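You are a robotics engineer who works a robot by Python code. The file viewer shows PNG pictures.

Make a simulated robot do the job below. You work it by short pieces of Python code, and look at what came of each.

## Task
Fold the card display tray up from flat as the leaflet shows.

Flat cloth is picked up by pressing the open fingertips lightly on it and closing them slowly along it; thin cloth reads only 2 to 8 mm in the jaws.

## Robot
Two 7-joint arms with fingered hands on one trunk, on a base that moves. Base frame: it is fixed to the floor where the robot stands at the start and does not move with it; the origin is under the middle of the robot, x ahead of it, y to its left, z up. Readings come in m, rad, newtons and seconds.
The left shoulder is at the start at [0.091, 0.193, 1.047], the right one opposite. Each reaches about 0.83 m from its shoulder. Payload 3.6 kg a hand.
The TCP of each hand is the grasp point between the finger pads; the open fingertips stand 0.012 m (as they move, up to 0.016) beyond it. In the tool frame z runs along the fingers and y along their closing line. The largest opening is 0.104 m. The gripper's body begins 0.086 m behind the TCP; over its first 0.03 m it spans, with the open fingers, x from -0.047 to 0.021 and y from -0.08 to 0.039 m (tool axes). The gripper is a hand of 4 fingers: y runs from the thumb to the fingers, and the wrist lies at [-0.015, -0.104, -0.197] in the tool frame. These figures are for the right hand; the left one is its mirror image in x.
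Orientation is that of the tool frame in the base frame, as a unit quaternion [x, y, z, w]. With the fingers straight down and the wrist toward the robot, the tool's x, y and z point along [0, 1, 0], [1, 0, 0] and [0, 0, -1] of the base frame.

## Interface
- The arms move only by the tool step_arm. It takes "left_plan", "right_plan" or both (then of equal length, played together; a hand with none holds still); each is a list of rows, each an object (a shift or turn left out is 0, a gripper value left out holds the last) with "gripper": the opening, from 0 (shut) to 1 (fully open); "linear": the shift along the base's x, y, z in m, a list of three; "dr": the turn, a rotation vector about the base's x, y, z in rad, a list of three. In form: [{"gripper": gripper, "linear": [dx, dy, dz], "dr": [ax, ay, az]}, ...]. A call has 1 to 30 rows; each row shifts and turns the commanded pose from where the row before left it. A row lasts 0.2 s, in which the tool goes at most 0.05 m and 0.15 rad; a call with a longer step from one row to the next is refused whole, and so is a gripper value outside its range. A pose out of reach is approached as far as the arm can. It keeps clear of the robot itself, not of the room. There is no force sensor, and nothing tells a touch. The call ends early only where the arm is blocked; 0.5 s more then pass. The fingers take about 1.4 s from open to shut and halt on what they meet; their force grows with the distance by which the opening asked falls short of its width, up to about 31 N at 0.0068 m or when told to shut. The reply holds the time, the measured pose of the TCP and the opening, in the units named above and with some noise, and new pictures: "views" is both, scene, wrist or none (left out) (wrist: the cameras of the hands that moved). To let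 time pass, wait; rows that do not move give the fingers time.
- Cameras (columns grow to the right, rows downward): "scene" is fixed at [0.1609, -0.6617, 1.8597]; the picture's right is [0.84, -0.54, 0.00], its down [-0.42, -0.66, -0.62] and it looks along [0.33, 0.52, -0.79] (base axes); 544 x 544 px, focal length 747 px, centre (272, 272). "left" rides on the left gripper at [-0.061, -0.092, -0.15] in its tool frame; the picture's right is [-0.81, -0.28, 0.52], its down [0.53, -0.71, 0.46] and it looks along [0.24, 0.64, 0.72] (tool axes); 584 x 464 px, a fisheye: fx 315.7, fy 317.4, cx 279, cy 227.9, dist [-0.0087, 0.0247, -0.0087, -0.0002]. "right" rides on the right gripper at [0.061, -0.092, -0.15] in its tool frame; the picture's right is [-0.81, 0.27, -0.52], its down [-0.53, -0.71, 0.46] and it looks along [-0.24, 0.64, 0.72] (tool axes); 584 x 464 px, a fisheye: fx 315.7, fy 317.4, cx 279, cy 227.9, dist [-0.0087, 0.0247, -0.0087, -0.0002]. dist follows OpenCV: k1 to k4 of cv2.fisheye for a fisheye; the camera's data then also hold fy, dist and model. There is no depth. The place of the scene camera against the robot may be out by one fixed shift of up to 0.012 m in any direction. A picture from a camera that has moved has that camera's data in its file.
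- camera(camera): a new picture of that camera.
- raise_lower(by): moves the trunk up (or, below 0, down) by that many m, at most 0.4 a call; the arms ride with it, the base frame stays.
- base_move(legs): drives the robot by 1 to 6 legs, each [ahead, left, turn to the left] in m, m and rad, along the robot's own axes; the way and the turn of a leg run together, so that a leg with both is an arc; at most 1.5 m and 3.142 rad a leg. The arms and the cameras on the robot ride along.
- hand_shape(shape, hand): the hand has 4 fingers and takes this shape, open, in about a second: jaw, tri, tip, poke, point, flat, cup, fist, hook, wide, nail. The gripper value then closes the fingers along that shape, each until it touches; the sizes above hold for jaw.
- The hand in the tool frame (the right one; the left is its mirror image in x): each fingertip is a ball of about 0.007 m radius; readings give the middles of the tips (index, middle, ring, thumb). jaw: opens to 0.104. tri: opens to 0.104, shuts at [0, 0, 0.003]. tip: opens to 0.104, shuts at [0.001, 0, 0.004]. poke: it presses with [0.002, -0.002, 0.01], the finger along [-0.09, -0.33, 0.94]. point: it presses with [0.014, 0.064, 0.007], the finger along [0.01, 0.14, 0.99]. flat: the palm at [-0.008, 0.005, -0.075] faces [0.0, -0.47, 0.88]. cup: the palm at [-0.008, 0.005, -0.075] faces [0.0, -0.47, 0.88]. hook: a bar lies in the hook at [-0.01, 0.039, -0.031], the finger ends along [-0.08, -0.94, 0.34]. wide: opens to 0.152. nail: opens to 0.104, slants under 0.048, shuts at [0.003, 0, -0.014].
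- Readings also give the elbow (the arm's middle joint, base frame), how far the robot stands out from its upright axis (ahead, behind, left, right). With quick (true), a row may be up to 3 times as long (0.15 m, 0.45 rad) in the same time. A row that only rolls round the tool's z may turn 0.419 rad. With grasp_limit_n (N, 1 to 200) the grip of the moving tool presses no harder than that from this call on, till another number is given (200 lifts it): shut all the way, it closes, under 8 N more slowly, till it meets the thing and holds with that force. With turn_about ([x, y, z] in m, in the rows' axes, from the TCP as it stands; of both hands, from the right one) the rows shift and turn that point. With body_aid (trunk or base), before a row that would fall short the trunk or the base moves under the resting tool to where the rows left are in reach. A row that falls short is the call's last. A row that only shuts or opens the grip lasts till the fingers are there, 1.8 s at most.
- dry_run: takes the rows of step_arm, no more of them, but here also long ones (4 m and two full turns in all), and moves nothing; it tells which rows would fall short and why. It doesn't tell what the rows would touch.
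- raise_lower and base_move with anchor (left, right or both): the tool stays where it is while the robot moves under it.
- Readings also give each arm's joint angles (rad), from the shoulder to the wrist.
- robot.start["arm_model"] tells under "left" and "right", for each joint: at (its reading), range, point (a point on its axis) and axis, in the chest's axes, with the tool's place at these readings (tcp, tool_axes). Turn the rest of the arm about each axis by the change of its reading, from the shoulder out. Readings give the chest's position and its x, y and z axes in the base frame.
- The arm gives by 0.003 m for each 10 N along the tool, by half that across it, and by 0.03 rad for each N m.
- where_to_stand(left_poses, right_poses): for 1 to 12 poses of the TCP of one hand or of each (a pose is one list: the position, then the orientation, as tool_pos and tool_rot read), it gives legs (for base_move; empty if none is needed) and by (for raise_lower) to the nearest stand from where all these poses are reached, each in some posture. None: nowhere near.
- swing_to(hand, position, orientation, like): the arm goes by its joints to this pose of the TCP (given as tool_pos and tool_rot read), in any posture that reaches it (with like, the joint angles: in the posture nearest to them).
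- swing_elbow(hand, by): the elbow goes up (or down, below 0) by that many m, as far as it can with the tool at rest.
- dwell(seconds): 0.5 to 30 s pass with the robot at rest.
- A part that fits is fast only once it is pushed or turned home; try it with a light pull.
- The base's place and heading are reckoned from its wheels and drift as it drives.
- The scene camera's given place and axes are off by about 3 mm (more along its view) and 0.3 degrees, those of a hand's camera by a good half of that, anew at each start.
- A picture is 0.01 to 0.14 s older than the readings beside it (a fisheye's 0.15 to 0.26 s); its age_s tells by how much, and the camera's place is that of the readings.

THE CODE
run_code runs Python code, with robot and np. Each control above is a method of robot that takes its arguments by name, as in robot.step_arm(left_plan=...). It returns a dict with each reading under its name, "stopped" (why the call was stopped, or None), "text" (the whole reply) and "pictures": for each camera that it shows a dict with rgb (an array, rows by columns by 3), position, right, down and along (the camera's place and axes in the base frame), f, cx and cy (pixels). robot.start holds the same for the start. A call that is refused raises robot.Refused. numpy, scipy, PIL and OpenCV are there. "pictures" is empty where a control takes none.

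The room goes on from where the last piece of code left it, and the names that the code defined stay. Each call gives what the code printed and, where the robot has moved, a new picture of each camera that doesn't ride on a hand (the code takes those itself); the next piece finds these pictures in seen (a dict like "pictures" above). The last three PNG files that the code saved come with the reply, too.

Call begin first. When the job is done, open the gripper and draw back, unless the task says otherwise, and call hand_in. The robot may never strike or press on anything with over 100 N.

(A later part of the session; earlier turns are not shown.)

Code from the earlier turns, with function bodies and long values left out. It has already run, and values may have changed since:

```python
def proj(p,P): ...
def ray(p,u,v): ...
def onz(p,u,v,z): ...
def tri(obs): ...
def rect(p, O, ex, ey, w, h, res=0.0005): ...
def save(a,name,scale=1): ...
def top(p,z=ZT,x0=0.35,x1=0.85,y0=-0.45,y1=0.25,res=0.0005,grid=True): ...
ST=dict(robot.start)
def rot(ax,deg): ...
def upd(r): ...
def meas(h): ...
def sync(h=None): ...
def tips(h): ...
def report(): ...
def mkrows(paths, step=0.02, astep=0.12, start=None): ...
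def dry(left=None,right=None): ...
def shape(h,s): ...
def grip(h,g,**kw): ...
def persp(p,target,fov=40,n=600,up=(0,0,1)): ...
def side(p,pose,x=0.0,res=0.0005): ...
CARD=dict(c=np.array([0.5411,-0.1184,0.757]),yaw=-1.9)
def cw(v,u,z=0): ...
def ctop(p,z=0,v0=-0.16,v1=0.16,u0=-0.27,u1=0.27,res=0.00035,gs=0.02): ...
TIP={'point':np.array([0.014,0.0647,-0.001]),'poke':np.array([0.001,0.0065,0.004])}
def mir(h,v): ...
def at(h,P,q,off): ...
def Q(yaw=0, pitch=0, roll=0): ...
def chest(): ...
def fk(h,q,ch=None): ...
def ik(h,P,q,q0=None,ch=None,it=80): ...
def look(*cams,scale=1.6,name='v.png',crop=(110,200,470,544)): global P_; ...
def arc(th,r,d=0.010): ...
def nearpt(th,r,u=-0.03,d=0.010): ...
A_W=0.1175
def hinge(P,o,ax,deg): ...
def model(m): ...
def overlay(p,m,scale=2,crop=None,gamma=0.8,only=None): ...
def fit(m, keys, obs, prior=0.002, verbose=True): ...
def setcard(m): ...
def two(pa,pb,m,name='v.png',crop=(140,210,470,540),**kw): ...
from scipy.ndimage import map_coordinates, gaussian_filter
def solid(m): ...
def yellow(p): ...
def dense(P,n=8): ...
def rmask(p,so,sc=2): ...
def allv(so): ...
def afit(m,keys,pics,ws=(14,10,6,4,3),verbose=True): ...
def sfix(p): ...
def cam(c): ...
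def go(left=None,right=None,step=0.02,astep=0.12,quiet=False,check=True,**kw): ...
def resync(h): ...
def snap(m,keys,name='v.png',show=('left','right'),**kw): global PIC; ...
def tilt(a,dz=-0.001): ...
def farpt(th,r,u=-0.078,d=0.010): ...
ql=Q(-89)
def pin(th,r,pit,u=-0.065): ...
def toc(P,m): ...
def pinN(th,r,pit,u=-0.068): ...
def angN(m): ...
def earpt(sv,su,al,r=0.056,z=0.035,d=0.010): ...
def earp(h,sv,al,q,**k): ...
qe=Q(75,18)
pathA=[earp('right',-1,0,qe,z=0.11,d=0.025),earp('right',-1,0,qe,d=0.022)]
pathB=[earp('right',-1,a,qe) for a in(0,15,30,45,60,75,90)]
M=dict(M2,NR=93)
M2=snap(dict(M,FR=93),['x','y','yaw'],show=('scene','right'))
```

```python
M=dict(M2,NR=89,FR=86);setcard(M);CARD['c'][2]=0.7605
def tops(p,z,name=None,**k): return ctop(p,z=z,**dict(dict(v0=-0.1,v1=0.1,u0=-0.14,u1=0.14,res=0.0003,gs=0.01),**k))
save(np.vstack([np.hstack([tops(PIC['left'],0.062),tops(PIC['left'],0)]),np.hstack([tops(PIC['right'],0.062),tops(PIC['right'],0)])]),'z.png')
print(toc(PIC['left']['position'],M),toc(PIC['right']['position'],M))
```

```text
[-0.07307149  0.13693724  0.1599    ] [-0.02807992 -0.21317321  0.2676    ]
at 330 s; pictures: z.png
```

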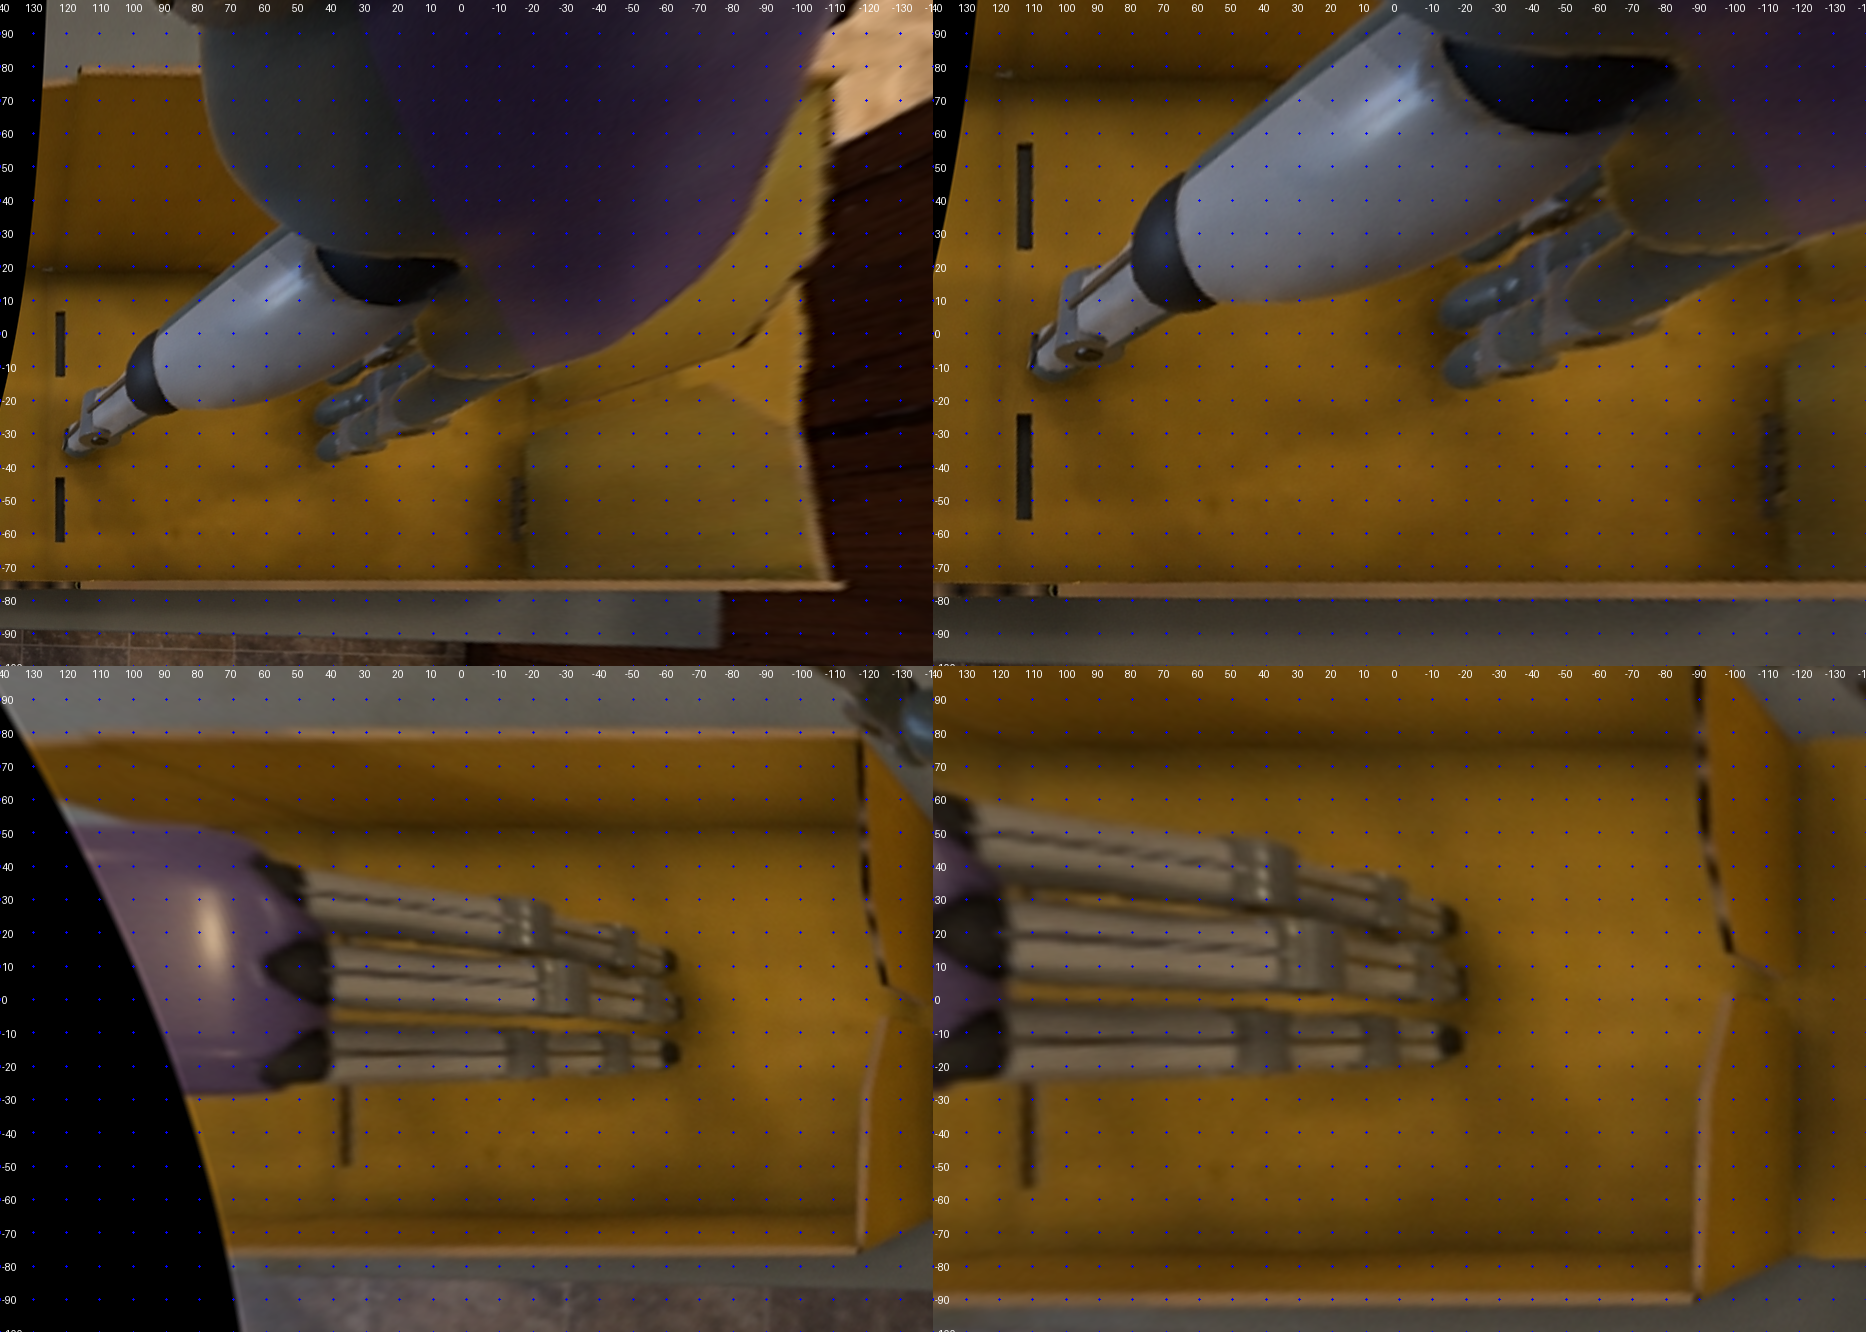

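```python
CARD['c'][2]=0.760
go(right=[earp('right',1,60,qe,z=0.09),earp('right',1,65,qe,r=0.054)],step=0.02,quiet=True)
go(right=[earp('right',1,a,qe,r=0.054) for a in(85,100,115,123,130)],step=0.007,quiet=True);upd(robot.dwell(seconds=0.7))
go(right=[earp('right',1,a,qe,r=0.054) for a in(105,85,65)]+[earp('right',-1,a,qe,r=0.053) for a in(65,85,100,115,123,128)],step=0.008,quiet=True);upd(robot.dwell(seconds=0.7))
go(right=[earp('right',-1,a,qe,r=0.053) for a in(105,85,60)]+[earp('right',-1,55,qe,z=0.10),(cw(0.05,-0.16,0.11),Q(60,-15))],step=0.012,quiet=True)
shape('right','jaw');grip('right',1.0,grasp_limit_n=200)
M=snap(dict(M,NR=92,FR=92),['x','y','yaw'],show=('scene','right'));setcard(M)
save(np.hstack([tops(PIC['right'],0.058),tops(PIC['right'],0)]),'z.png')
```

```text
right jaw [[0.0056, 0.0593, 0.0033], [-0.0114, 0.0499, 0.0038], [-0.027, 0.0529, 0.0027], [0.0009, -0.0557, 0.0028]] 0.0924
right w 0.0961 [[0.0056, 0.0593, 0.0033], [-0.0111, 0.0599, 0.0033], [-0.027, 0.0603, -0.0001], [0.0, -0.0604, 0.0023]]
{'x': 0.5244, 'y': -0.1021, 'yaw': 0.2} n 309 med 0.52
at 353 s; pictures: scene, v.png, z.png
```

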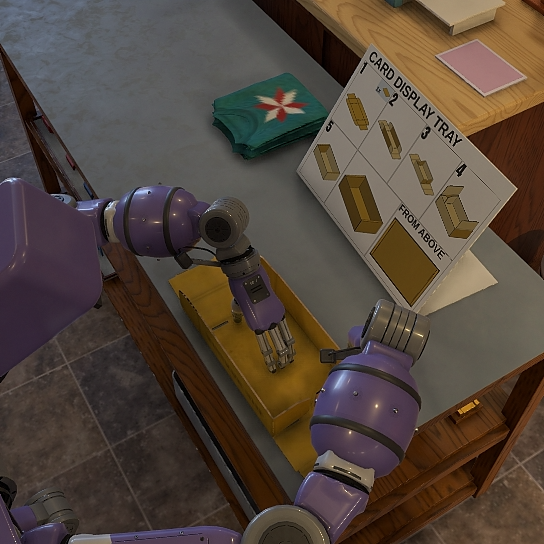

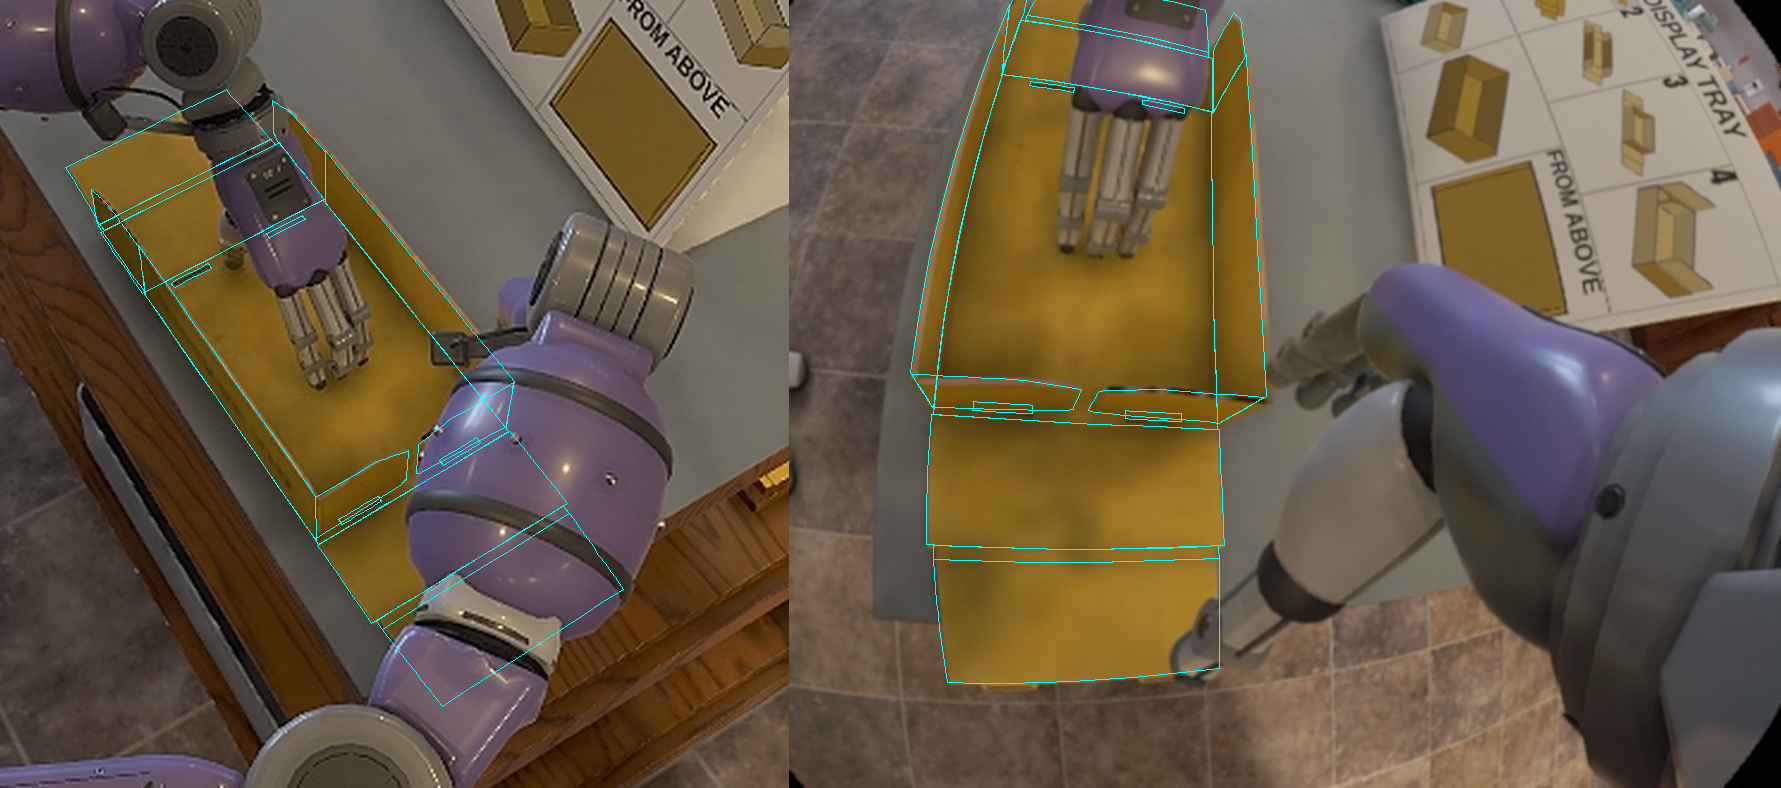

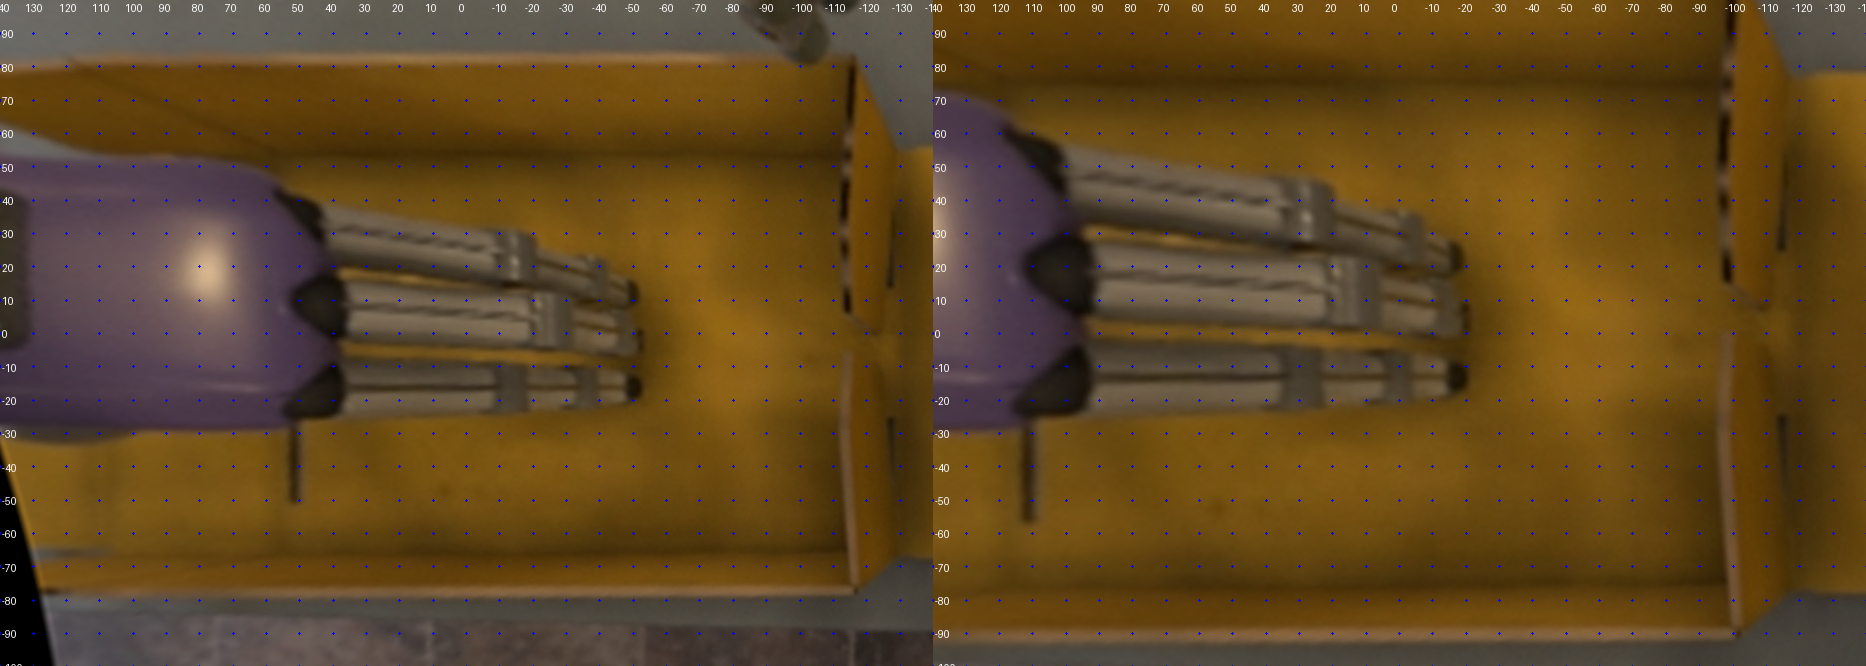

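```python
CARD['c'][2]=0.760
go(left=[(cw(-0.01,0.045,0.03),ql)],step=0.008,quiet=True)
go(left=[(cw(-0.01,0.05,0.10),ql),(cw(-0.04,0.20,0.13),Q(-70,15))],step=0.02,quiet=True)
shape('left','point');
qR=Q(88)
go(right=[(cw(-0.01,-0.03,0.11),qR),(cw(-0.01,-0.03,0.025),qR)],step=0.02,quiet=True)
go(right=[(cw(-0.01,-0.03,0.0105),qR)],step=0.004)
print(ST['left_fingertips'])
qeL=Q(-75,18)
dry(left=[earp('left',-1,0,qeL,z=0.11,d=0.025),earp('left',-1,0,qeL,d=0.022),earp('left',-1,125,qeL),earp('left',1,0,qeL,d=0.025),earp('left',1,125,qeL)])
M=snap(M,['x','y','yaw','NL','FL']);setcard(M)
```

```text
left point [[-0.0132, 0.0663, -0.0024], [0.0097, -0.0089, -0.0513], [0.0253, -0.0115, -0.057], [-0.0186, 0.0332, -0.0271]] 0.0
left pos [0.4843 0.0964 0.8903] err mm [ 0.6 -1.4  0.3] rot err deg [ 0.1  0.1 -0.2] w 0.0961 point q [ 1.6   1.07 -0.74  1.71  1.93 -1.21 -0.75]
right pos [ 0.5123 -0.1325  0.7733] err mm [-2.2 -0.4  2.8] rot err deg [ 0.2 -0.  -0. ] w 0.0957 jaw q [ 1.87  0.53 -1.3   1.41  1.72 -1.14 -0.79]
[[-0.0134, 0.0628, 0.0001], [0.0104, -0.007, -0.0569], [0.0244, -0.0091, -0.063], [-0.0171, 0.0305, -0.0266]]
every row is in reach
left fingertips at the last pose, as now bent (base frame): [[0.55, -0.011, 0.795], [0.551, 0.076, 0.828], [0.564, 0.085, 0.833], [0.537, 0.026, 0.811]]
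{'x': 0.5267, 'y': -0.1023, 'yaw': 0.3, 'NL': 0.1, 'FL': 1.9} n 495 med 0.67
at 366 s; pictures: scene, v.png
```

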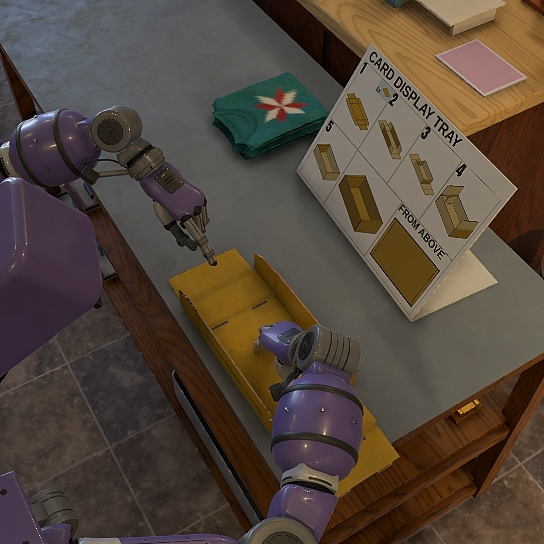

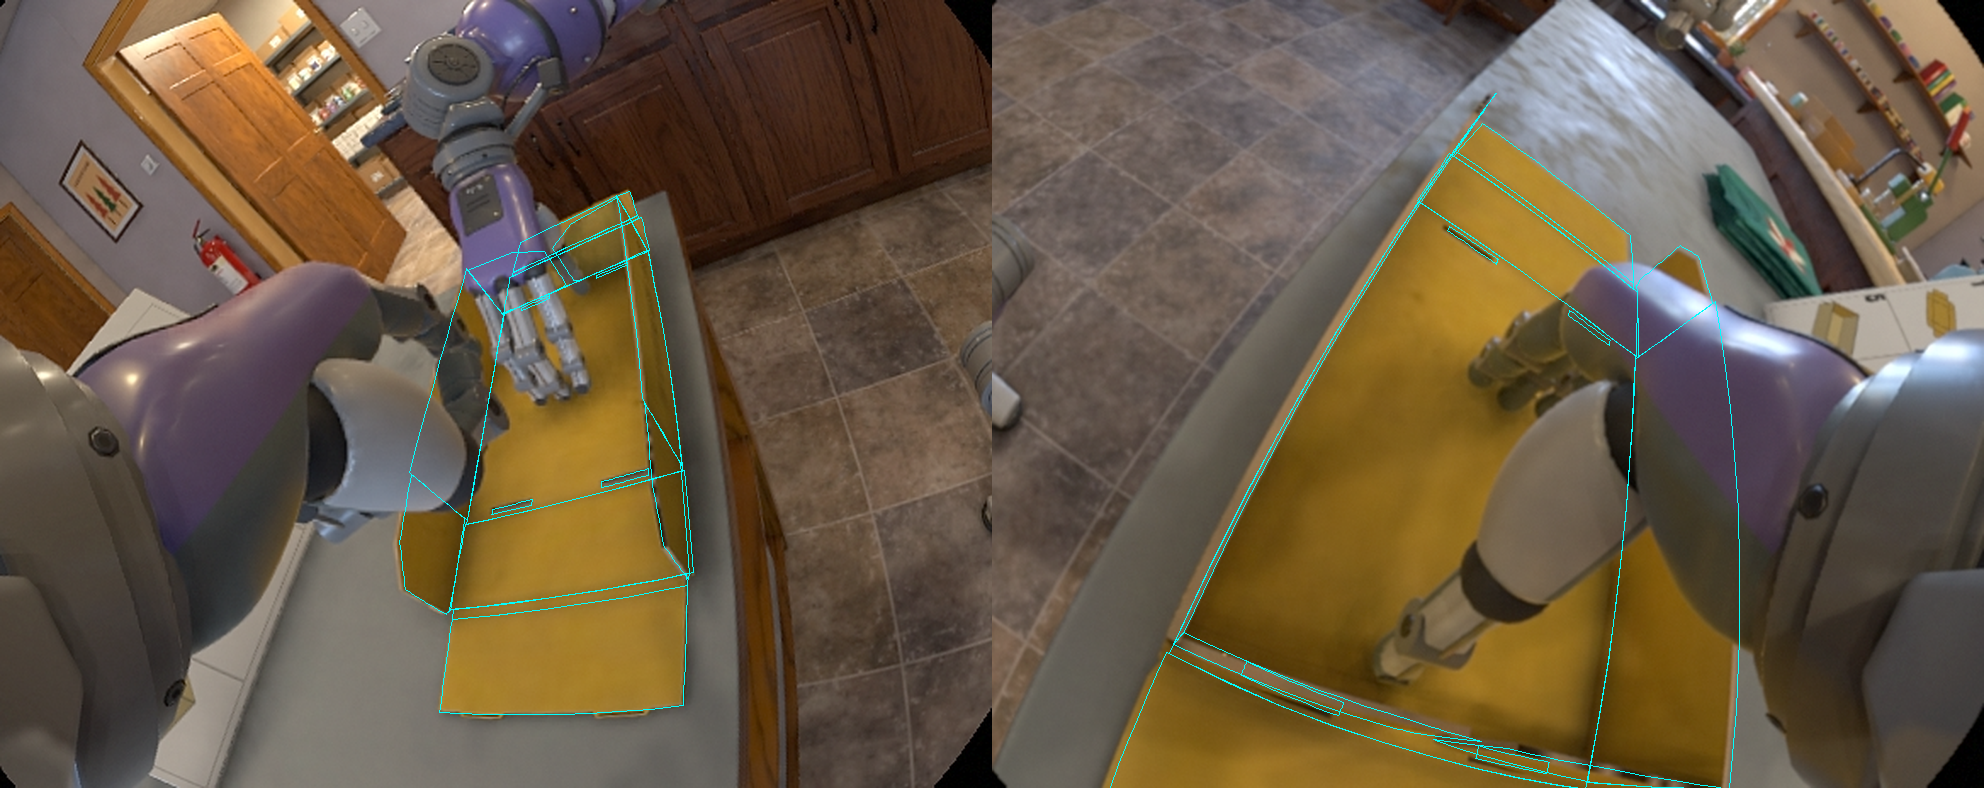

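```python
go(right=[(cw(-0.011,-0.03,0.0095),qR)],step=0.004,quiet=True) if False else None
CARD['c'][:2]=[0.5255,-0.1022]
go(left=[earp('left',-1,0,qeL,z=0.11,d=0.025),earp('left',-1,0,qeL,d=0.022)],step=0.015,quiet=True)
go(left=[earp('left',-1,a,qeL,r=0.054) for a in(0,15,30,45,60,75,90,100,112,121,128)],step=0.007)
snap(dict(M,NL=125),None,'a.png')
go(left=[earp('left',-1,a,qeL,r=0.054) for a in(105,85,60)],step=0.01,quiet=True)
go(left=[earp('left',-1,50,qeL,z=0.10),earp('left',1,0,qeL,z=0.10,d=0.022),earp('left',1,0,qeL,d=0.022)],step=0.018,quiet=True)
go(left=[earp('left',1,a,qeL,r=0.054) for a in(0,15,30,45,60,75,90,100,112,122,129)],step=0.007);upd(robot.dwell(seconds=0.7))
go(left=[earp('left',1,a,qeL,r=0.054) for a in(105,85,60)]+[earp('left',1,55,qeL,z=0.09),(cw(0.05,0.16,0.11),Q(-60,-15))],step=0.012,quiet=True)
M=snap(dict(M,NL=93,FL=93),['x','y','yaw']);setcard(M);CARD['c'][2]=0.7605
save(np.vstack([np.hstack([tops(PIC['left'],0.062),tops(PIC['left'],0)]),np.hstack([tops(PIC['right'],0.062),tops(PIC['right'],0)])]),'z.png');CARD['c'][2]=0.760
```

```text
left pos [0.4942 0.0482 0.7758] err mm [ 0.1 -0.6  0. ] rot err deg [-0.3 -0.2  0.3] w 0.0 point q [ 1.42  0.92 -0.83  1.61  1.9  -1.03 -1.  ]
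right pos [ 0.5142 -0.1318  0.7743] err mm [-0.3  0.3  3.8] rot err deg [ 0.5 -0.1  0.1] w 0.0968 jaw q [ 1.86  0.52 -1.29  1.41  1.72 -1.14 -0.8 ]
left pos [0.5524 0.0472 0.7765] err mm [ 0.2 -1.1  0.7] rot err deg [-0.2 -0.1  0. ] w 0.0959 point q [ 1.55  0.75 -0.84  1.29  1.89 -1.14 -1.1 ]
right pos [ 0.5139 -0.1318  0.7733] err mm [-0.6  0.3  2.8] rot err deg [ 0.5 -0.1  0.1] w 0.0969 jaw q [ 1.86  0.52 -1.29  1.4   1.72 -1.14 -0.8 ]
{'x': 0.5252, 'y': -0.1013, 'yaw': 0.5} n 393 med 0.7
at 397 s; pictures: scene, a.png, v.png, z.png
```

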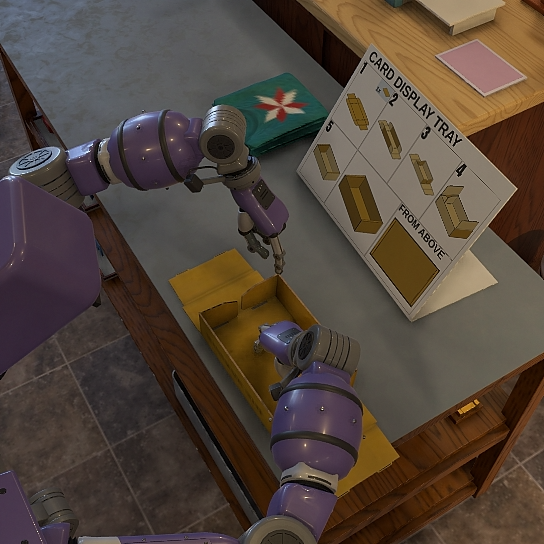

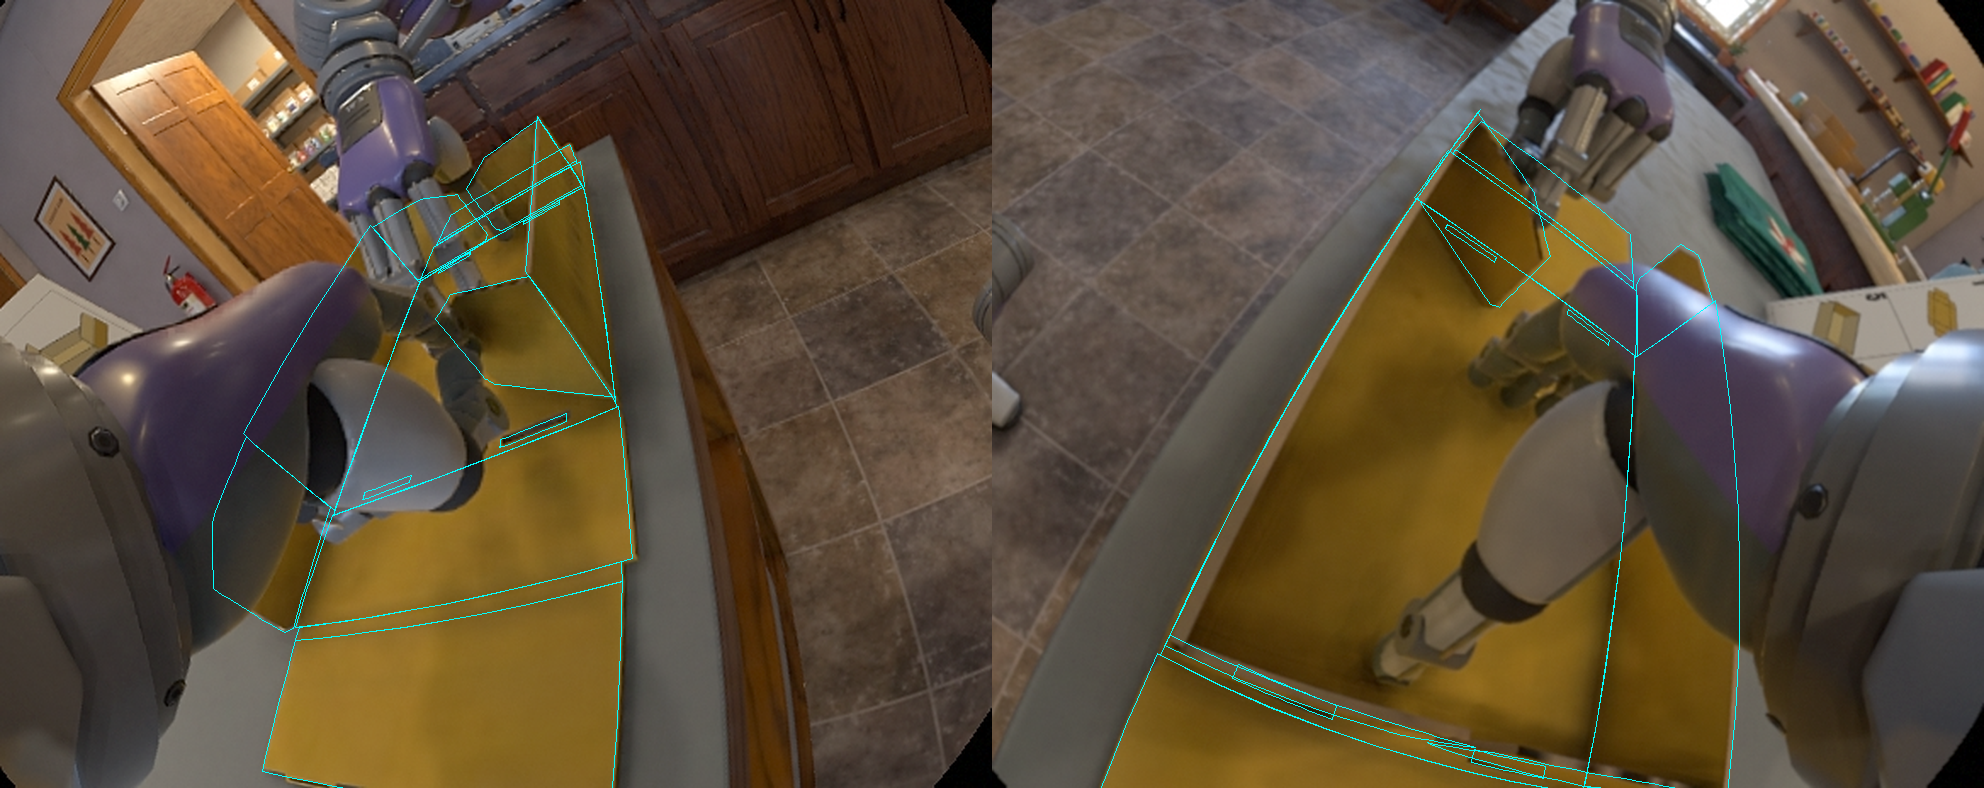

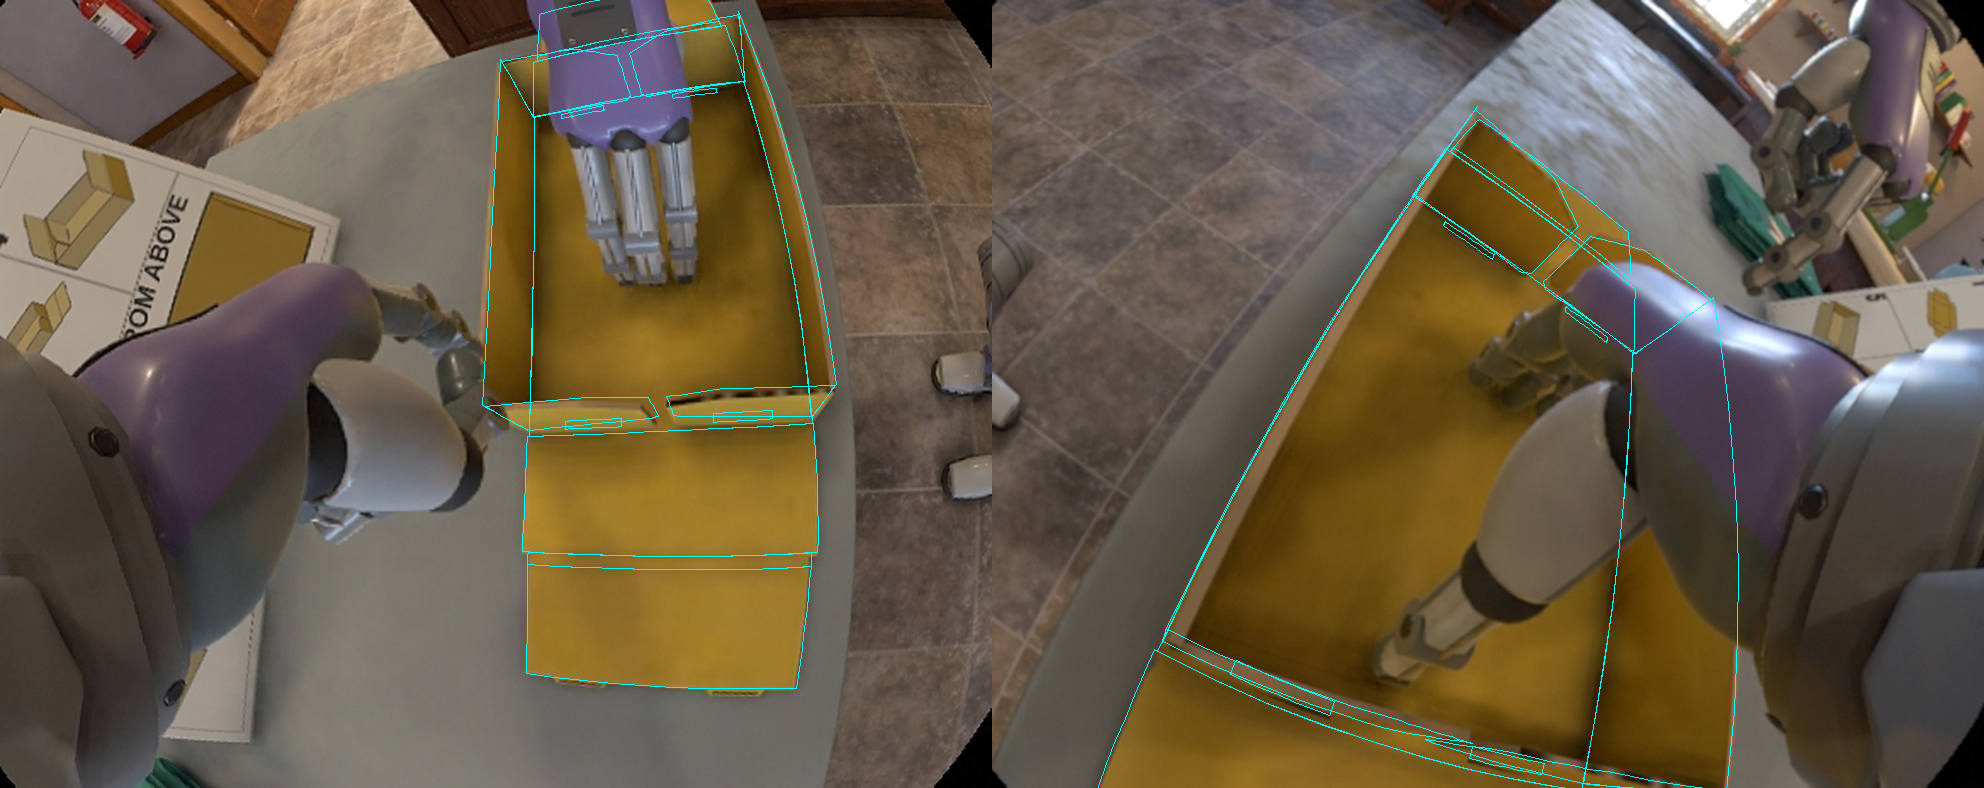

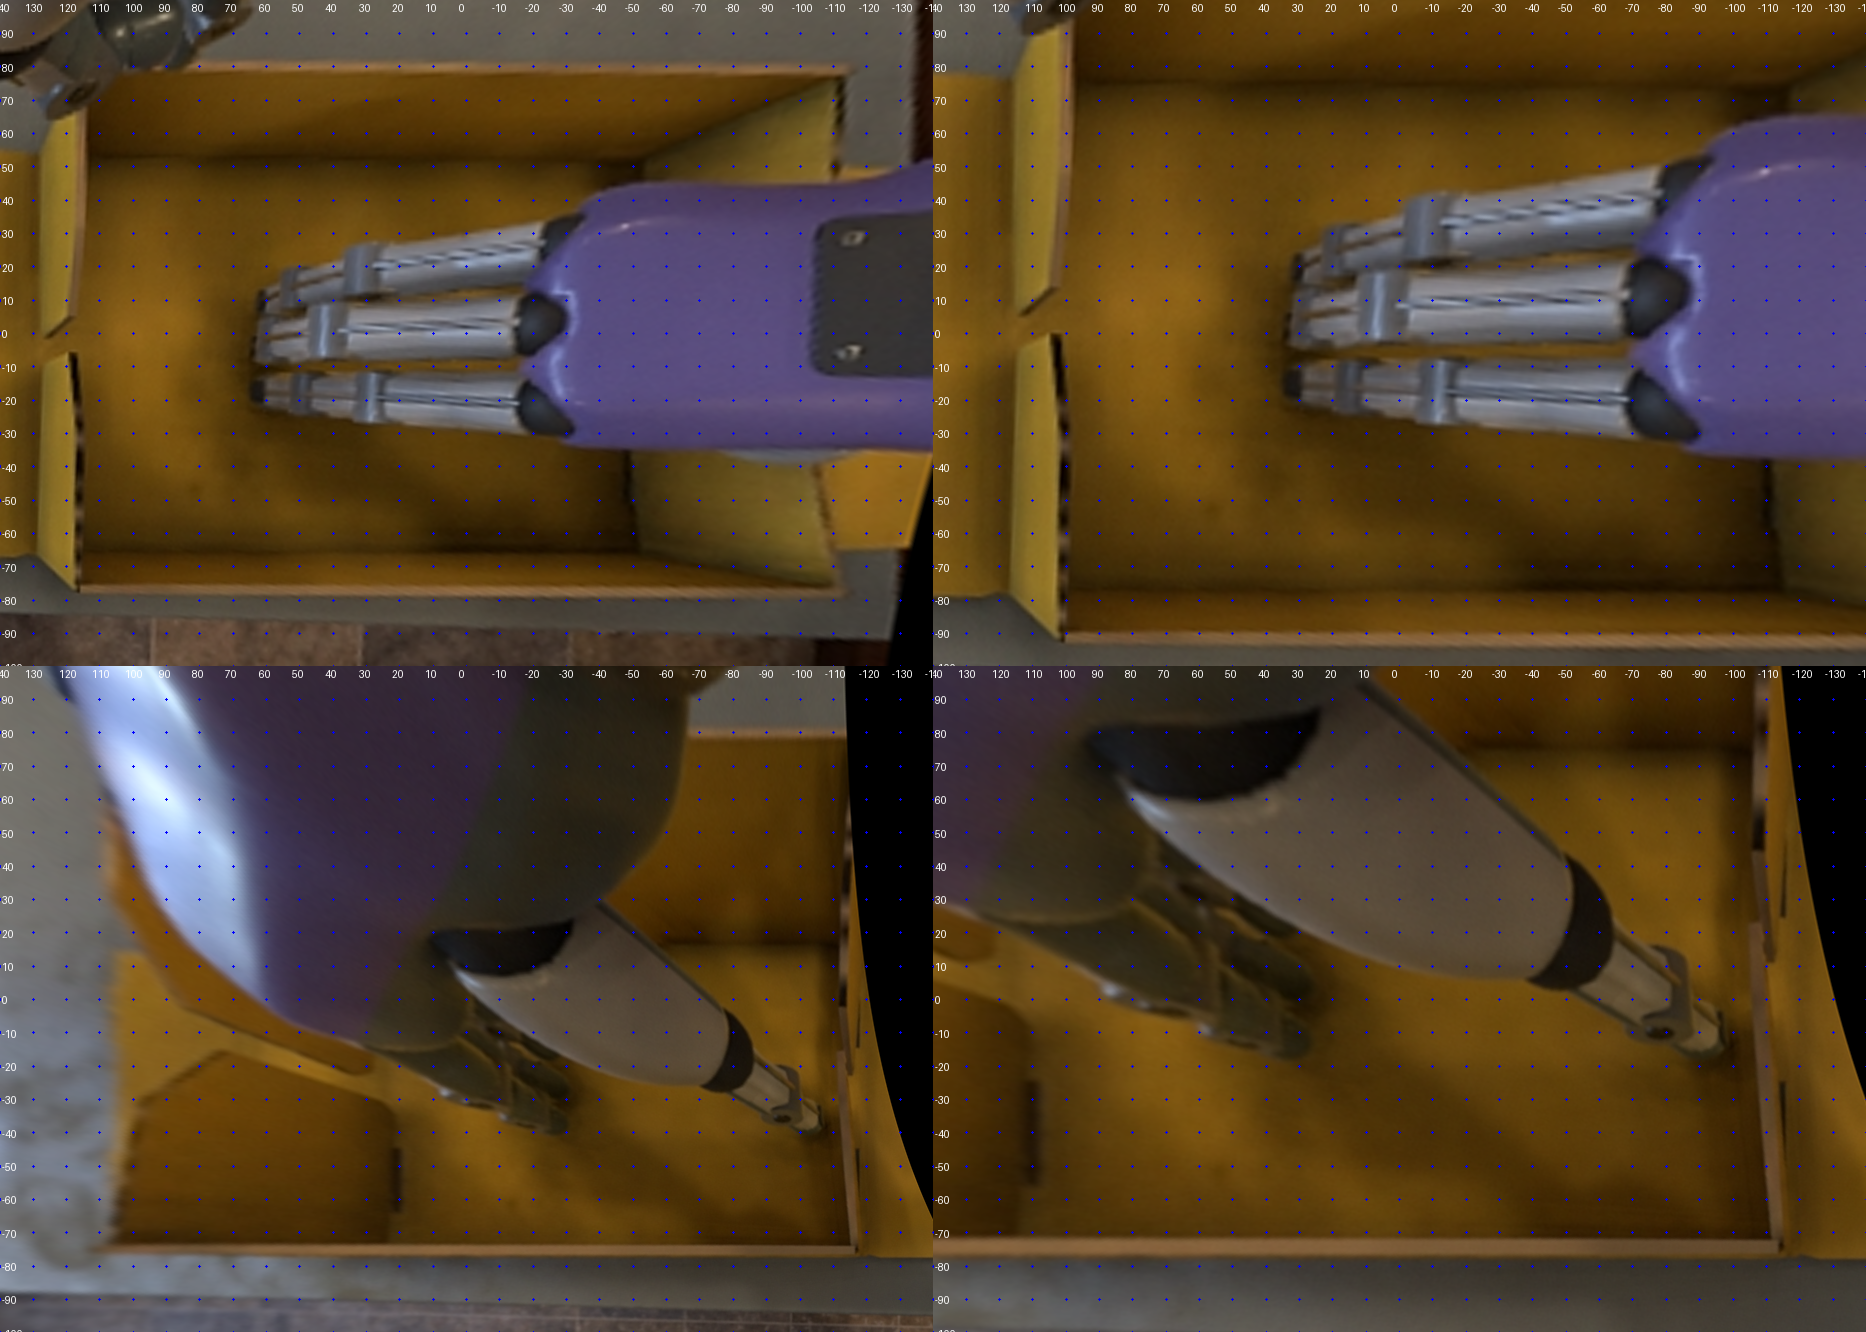

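```python
qv=Q(-60,-15)
def band(p,sv,us,z=0.062):
    # v of the tan top edge of a long wall, seen in picture p
    out=[]
    for u in us:
        vs=np.arange(0.066,0.095,0.0002)*sv
        a=np.mean([[map_coordinates(p['rgb'][...,c].astype(float),proj(p,[cw(v,u+du,z+0.0005) for v in vs]).T[::-1],order=1) for c in range(3)] for du in np.arange(-0.01,0.011,0.002)],0)
        s=gaussian_filter(a[0]+0.5*a[2],3);out.append(round(vs[np.argmax(s)]*1000,1))
    return out
def ease(vt):
    go(left=[at('left',cw(-0.055,0.085,0.09),qv,TIP['point']),at('left',cw(-0.055,0.085,0.05),qv,TIP['point'])],step=0.015,quiet=True)
    go(left=[at('left',cw(vt,0.085,0.049),qv,TIP['point'])],step=0.004,quiet=True);upd(robot.dwell(seconds=0.6))
    print('pushed',band(cam('right'),-1,(-0.08,-0.04)),toc(tips('left')[0],M))
    go(left=[at('left',cw(-0.055,0.085,0.05),qv,TIP['point'])],step=0.006,quiet=True);upd(robot.dwell(seconds=0.6))
    print('rest',band(cam('right'),-1,(-0.08,-0.04)))
print(band(PIC['right'],-1,(-0.08,-0.04)),band(PIC['left'],-1,(0.08,0.04)),band(PIC['left'],1,(0.04,-0.04)))
ease(-0.079)
snap(M,None)
```

```text
[np.float64(-75.2), np.float64(-75.0)] [np.float64(-76.6), np.float64(-77.0)] [np.float64(80.2), np.float64(79.8)]
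pushed [np.float64(-85.8), np.float64(-85.8)] [-0.07868621  0.0856154   0.04998674]
rest [np.float64(-81.2), np.float64(-81.2)]
at 408 s; pictures: scene, v.png
```

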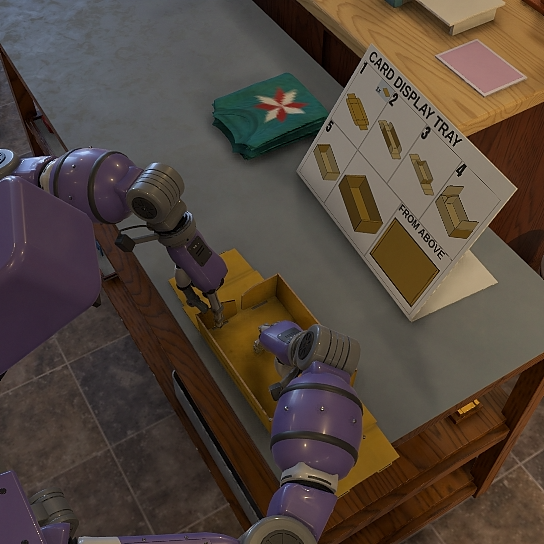

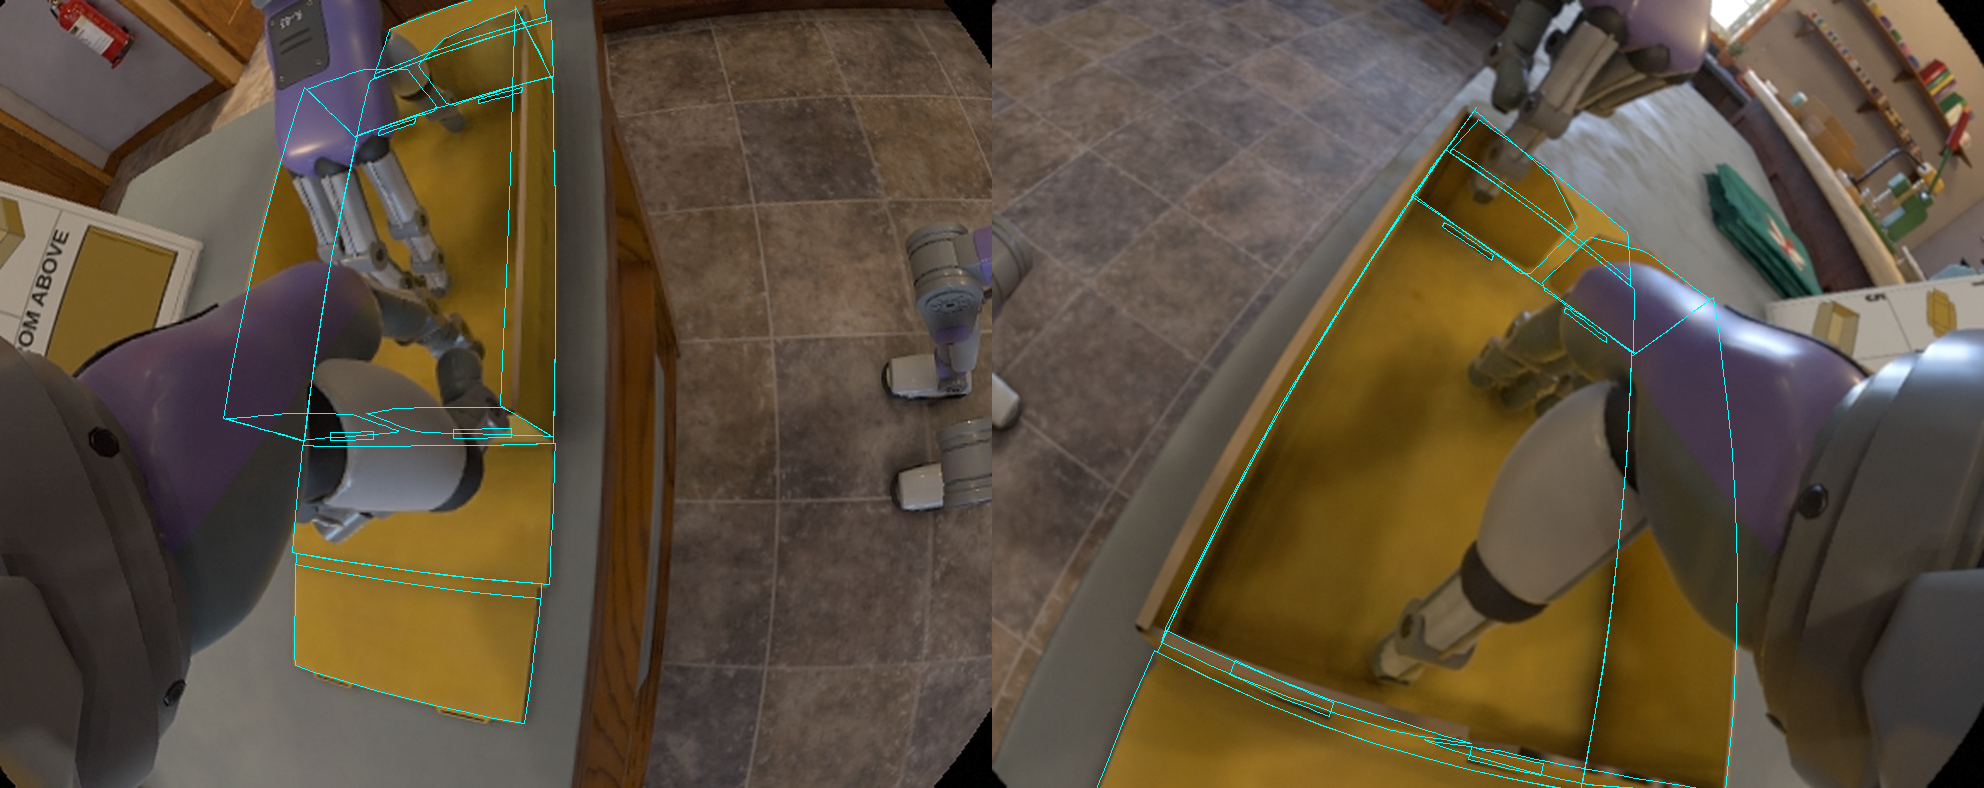

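```python
M.update(N=87,F=87,NL=91,FL=93,NR=93,FR=93)
go(left=[at('left',cw(-0.055,0.085,0.10),qv,TIP['point']),at('left',cw(-0.06,0.22,0.10),Q(-45,15),TIP['point'])],step=0.02,quiet=True)
go(right=[(cw(-0.01,-0.03,0.019),Q(90))],step=0.005,quiet=True)
go(right=[(cw(-0.055,-0.025,0.019),Q(90))],step=0.01,quiet=True)
go(right=[(cw(-0.105,-0.025,0.019),Q(90))],step=0.005,quiet=True)
go(right=[(cw(-0.065,-0.025,0.022),Q(90))],step=0.01)
M2=snap(dict(M,x=M['x']-0.044),['x','y','yaw'],show=('left','scene'),ws=(20,14,10,6,4,3))
```

```text
left pos [0.4313 0.1677 0.8455] err mm [ 1.7 -3.7  1.5] rot err deg [-0.1  0.1 -0. ] w 0.0 point q [ 1.46  1.57 -0.97  2.06  1.91 -0.61 -0.5 ]
right pos [ 0.4595 -0.1263  0.7831] err mm [-0.9  0.6  1.1] rot err deg [0.  0.  0.1] w 0.097 jaw q [ 1.85  0.62 -1.31  1.67  1.67 -1.12 -0.65]
{'x': 0.4817, 'y': -0.1028, 'yaw': 0.7} n 429 med 0.55
at 420 s; pictures: scene, v.png
```

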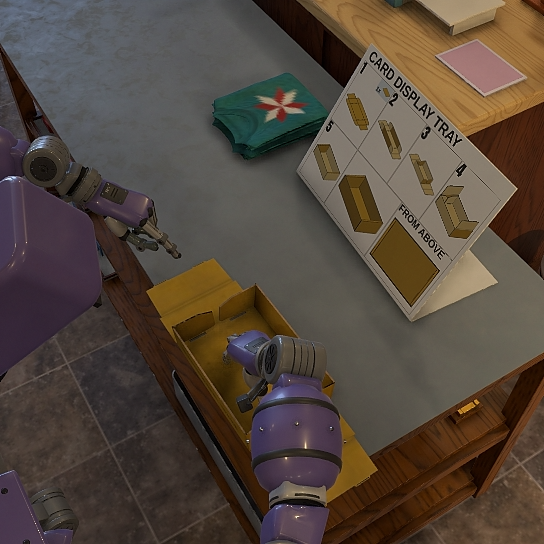

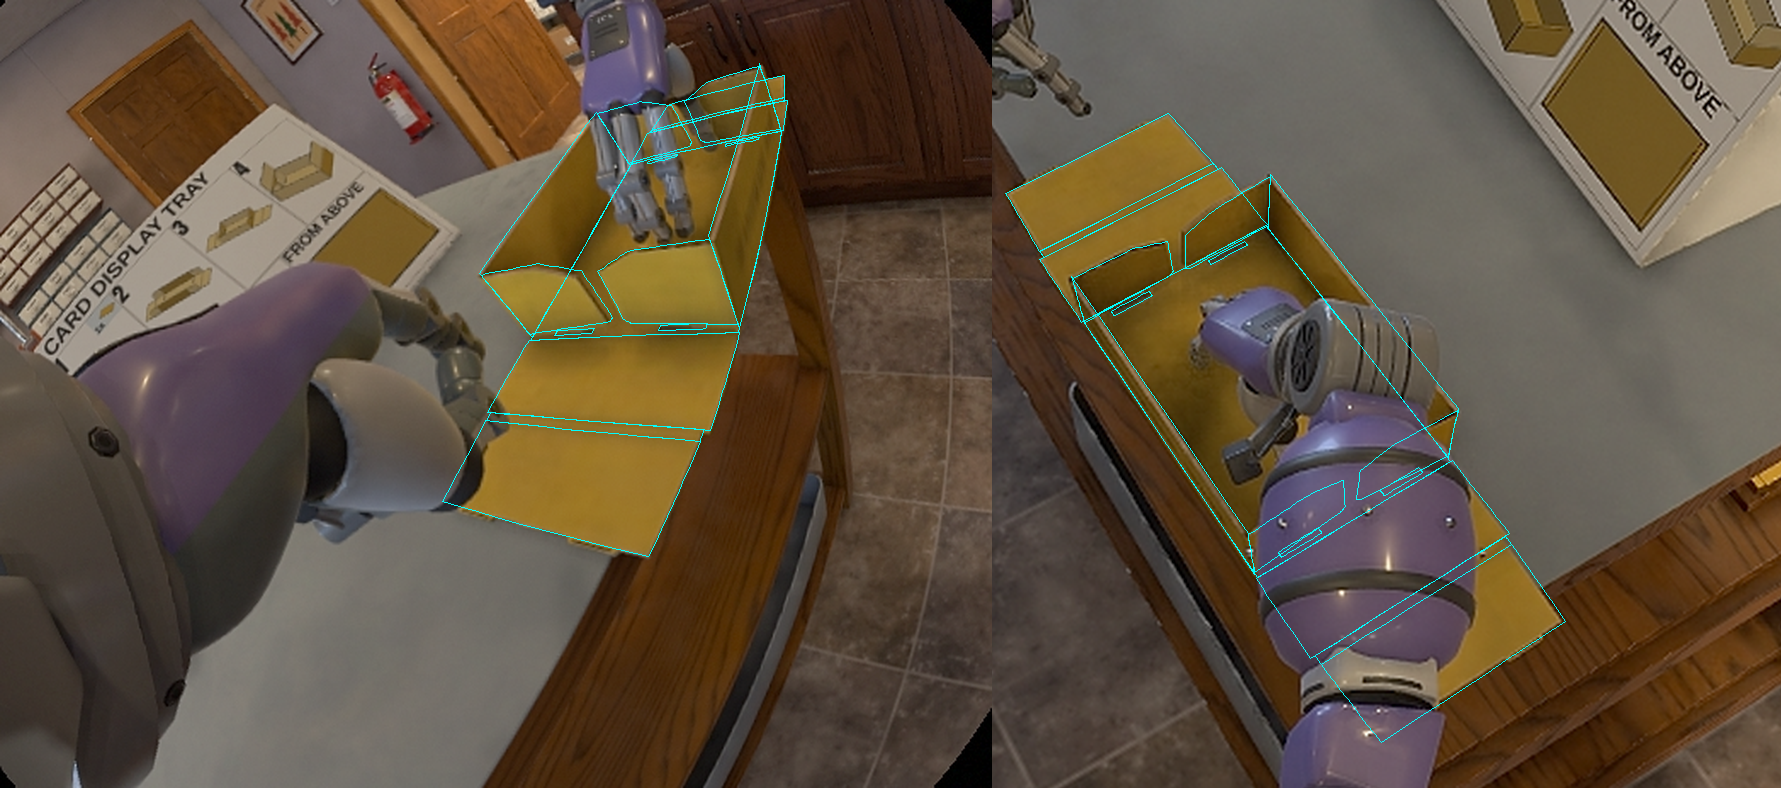

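```python
M=M2;setcard(M)
for uv in((610,556),(545,655)): print(toc(onz(PIC['left'],uv[0]/1.7-0.5,uv[1]/1.7-0.5,0.7575),M))
qR=Q(89)
go(right=[(cw(-0.008,-0.025,0.022),qR)],step=0.01,quiet=True);go(right=[(cw(-0.008,-0.025,0.010),qR)],step=0.004,quiet=True)
qa=Q(-32,40)
def endpt(su,th,r,v,d=0.010):
    o,z=arc(th,r,d);return cw(v,su*(A_W+o),z)
path=[at('left',cw(-0.10,0.24,0.06),Q(-45,30),TIP['point']),at('left',cw(-0.10,0.22,-0.005),qa,TIP['point']),at('left',cw(-0.09,0.213,-0.016),qa,TIP['point'])]
dry(left=path+[at('left',endpt(1,th,0.095,-0.06),qa,TIP['point']) for th in(0,45,95)])
```

```text
[-0.05085784  0.25336987 -0.003     ]
[-0.04287966  0.30689106 -0.003     ]
left hand would fall short: row 2, 3, 4, 5, 6 (row 2: joint 3, 5 at its end (1 is at the shoulder); short by 0.044 m and 0.157 rad; another posture of the arm reaches the last pose; with body_aid the robot looks for a place from which the rows are in reach)
left fingertips at the last pose, as now bent (base frame): [[0.42, 0.015, 0.855], [0.356, 0.082, 0.854], [0.358, 0.098, 0.857], [0.382, 0.034, 0.855]]
at 424 s; pictures: scene
```

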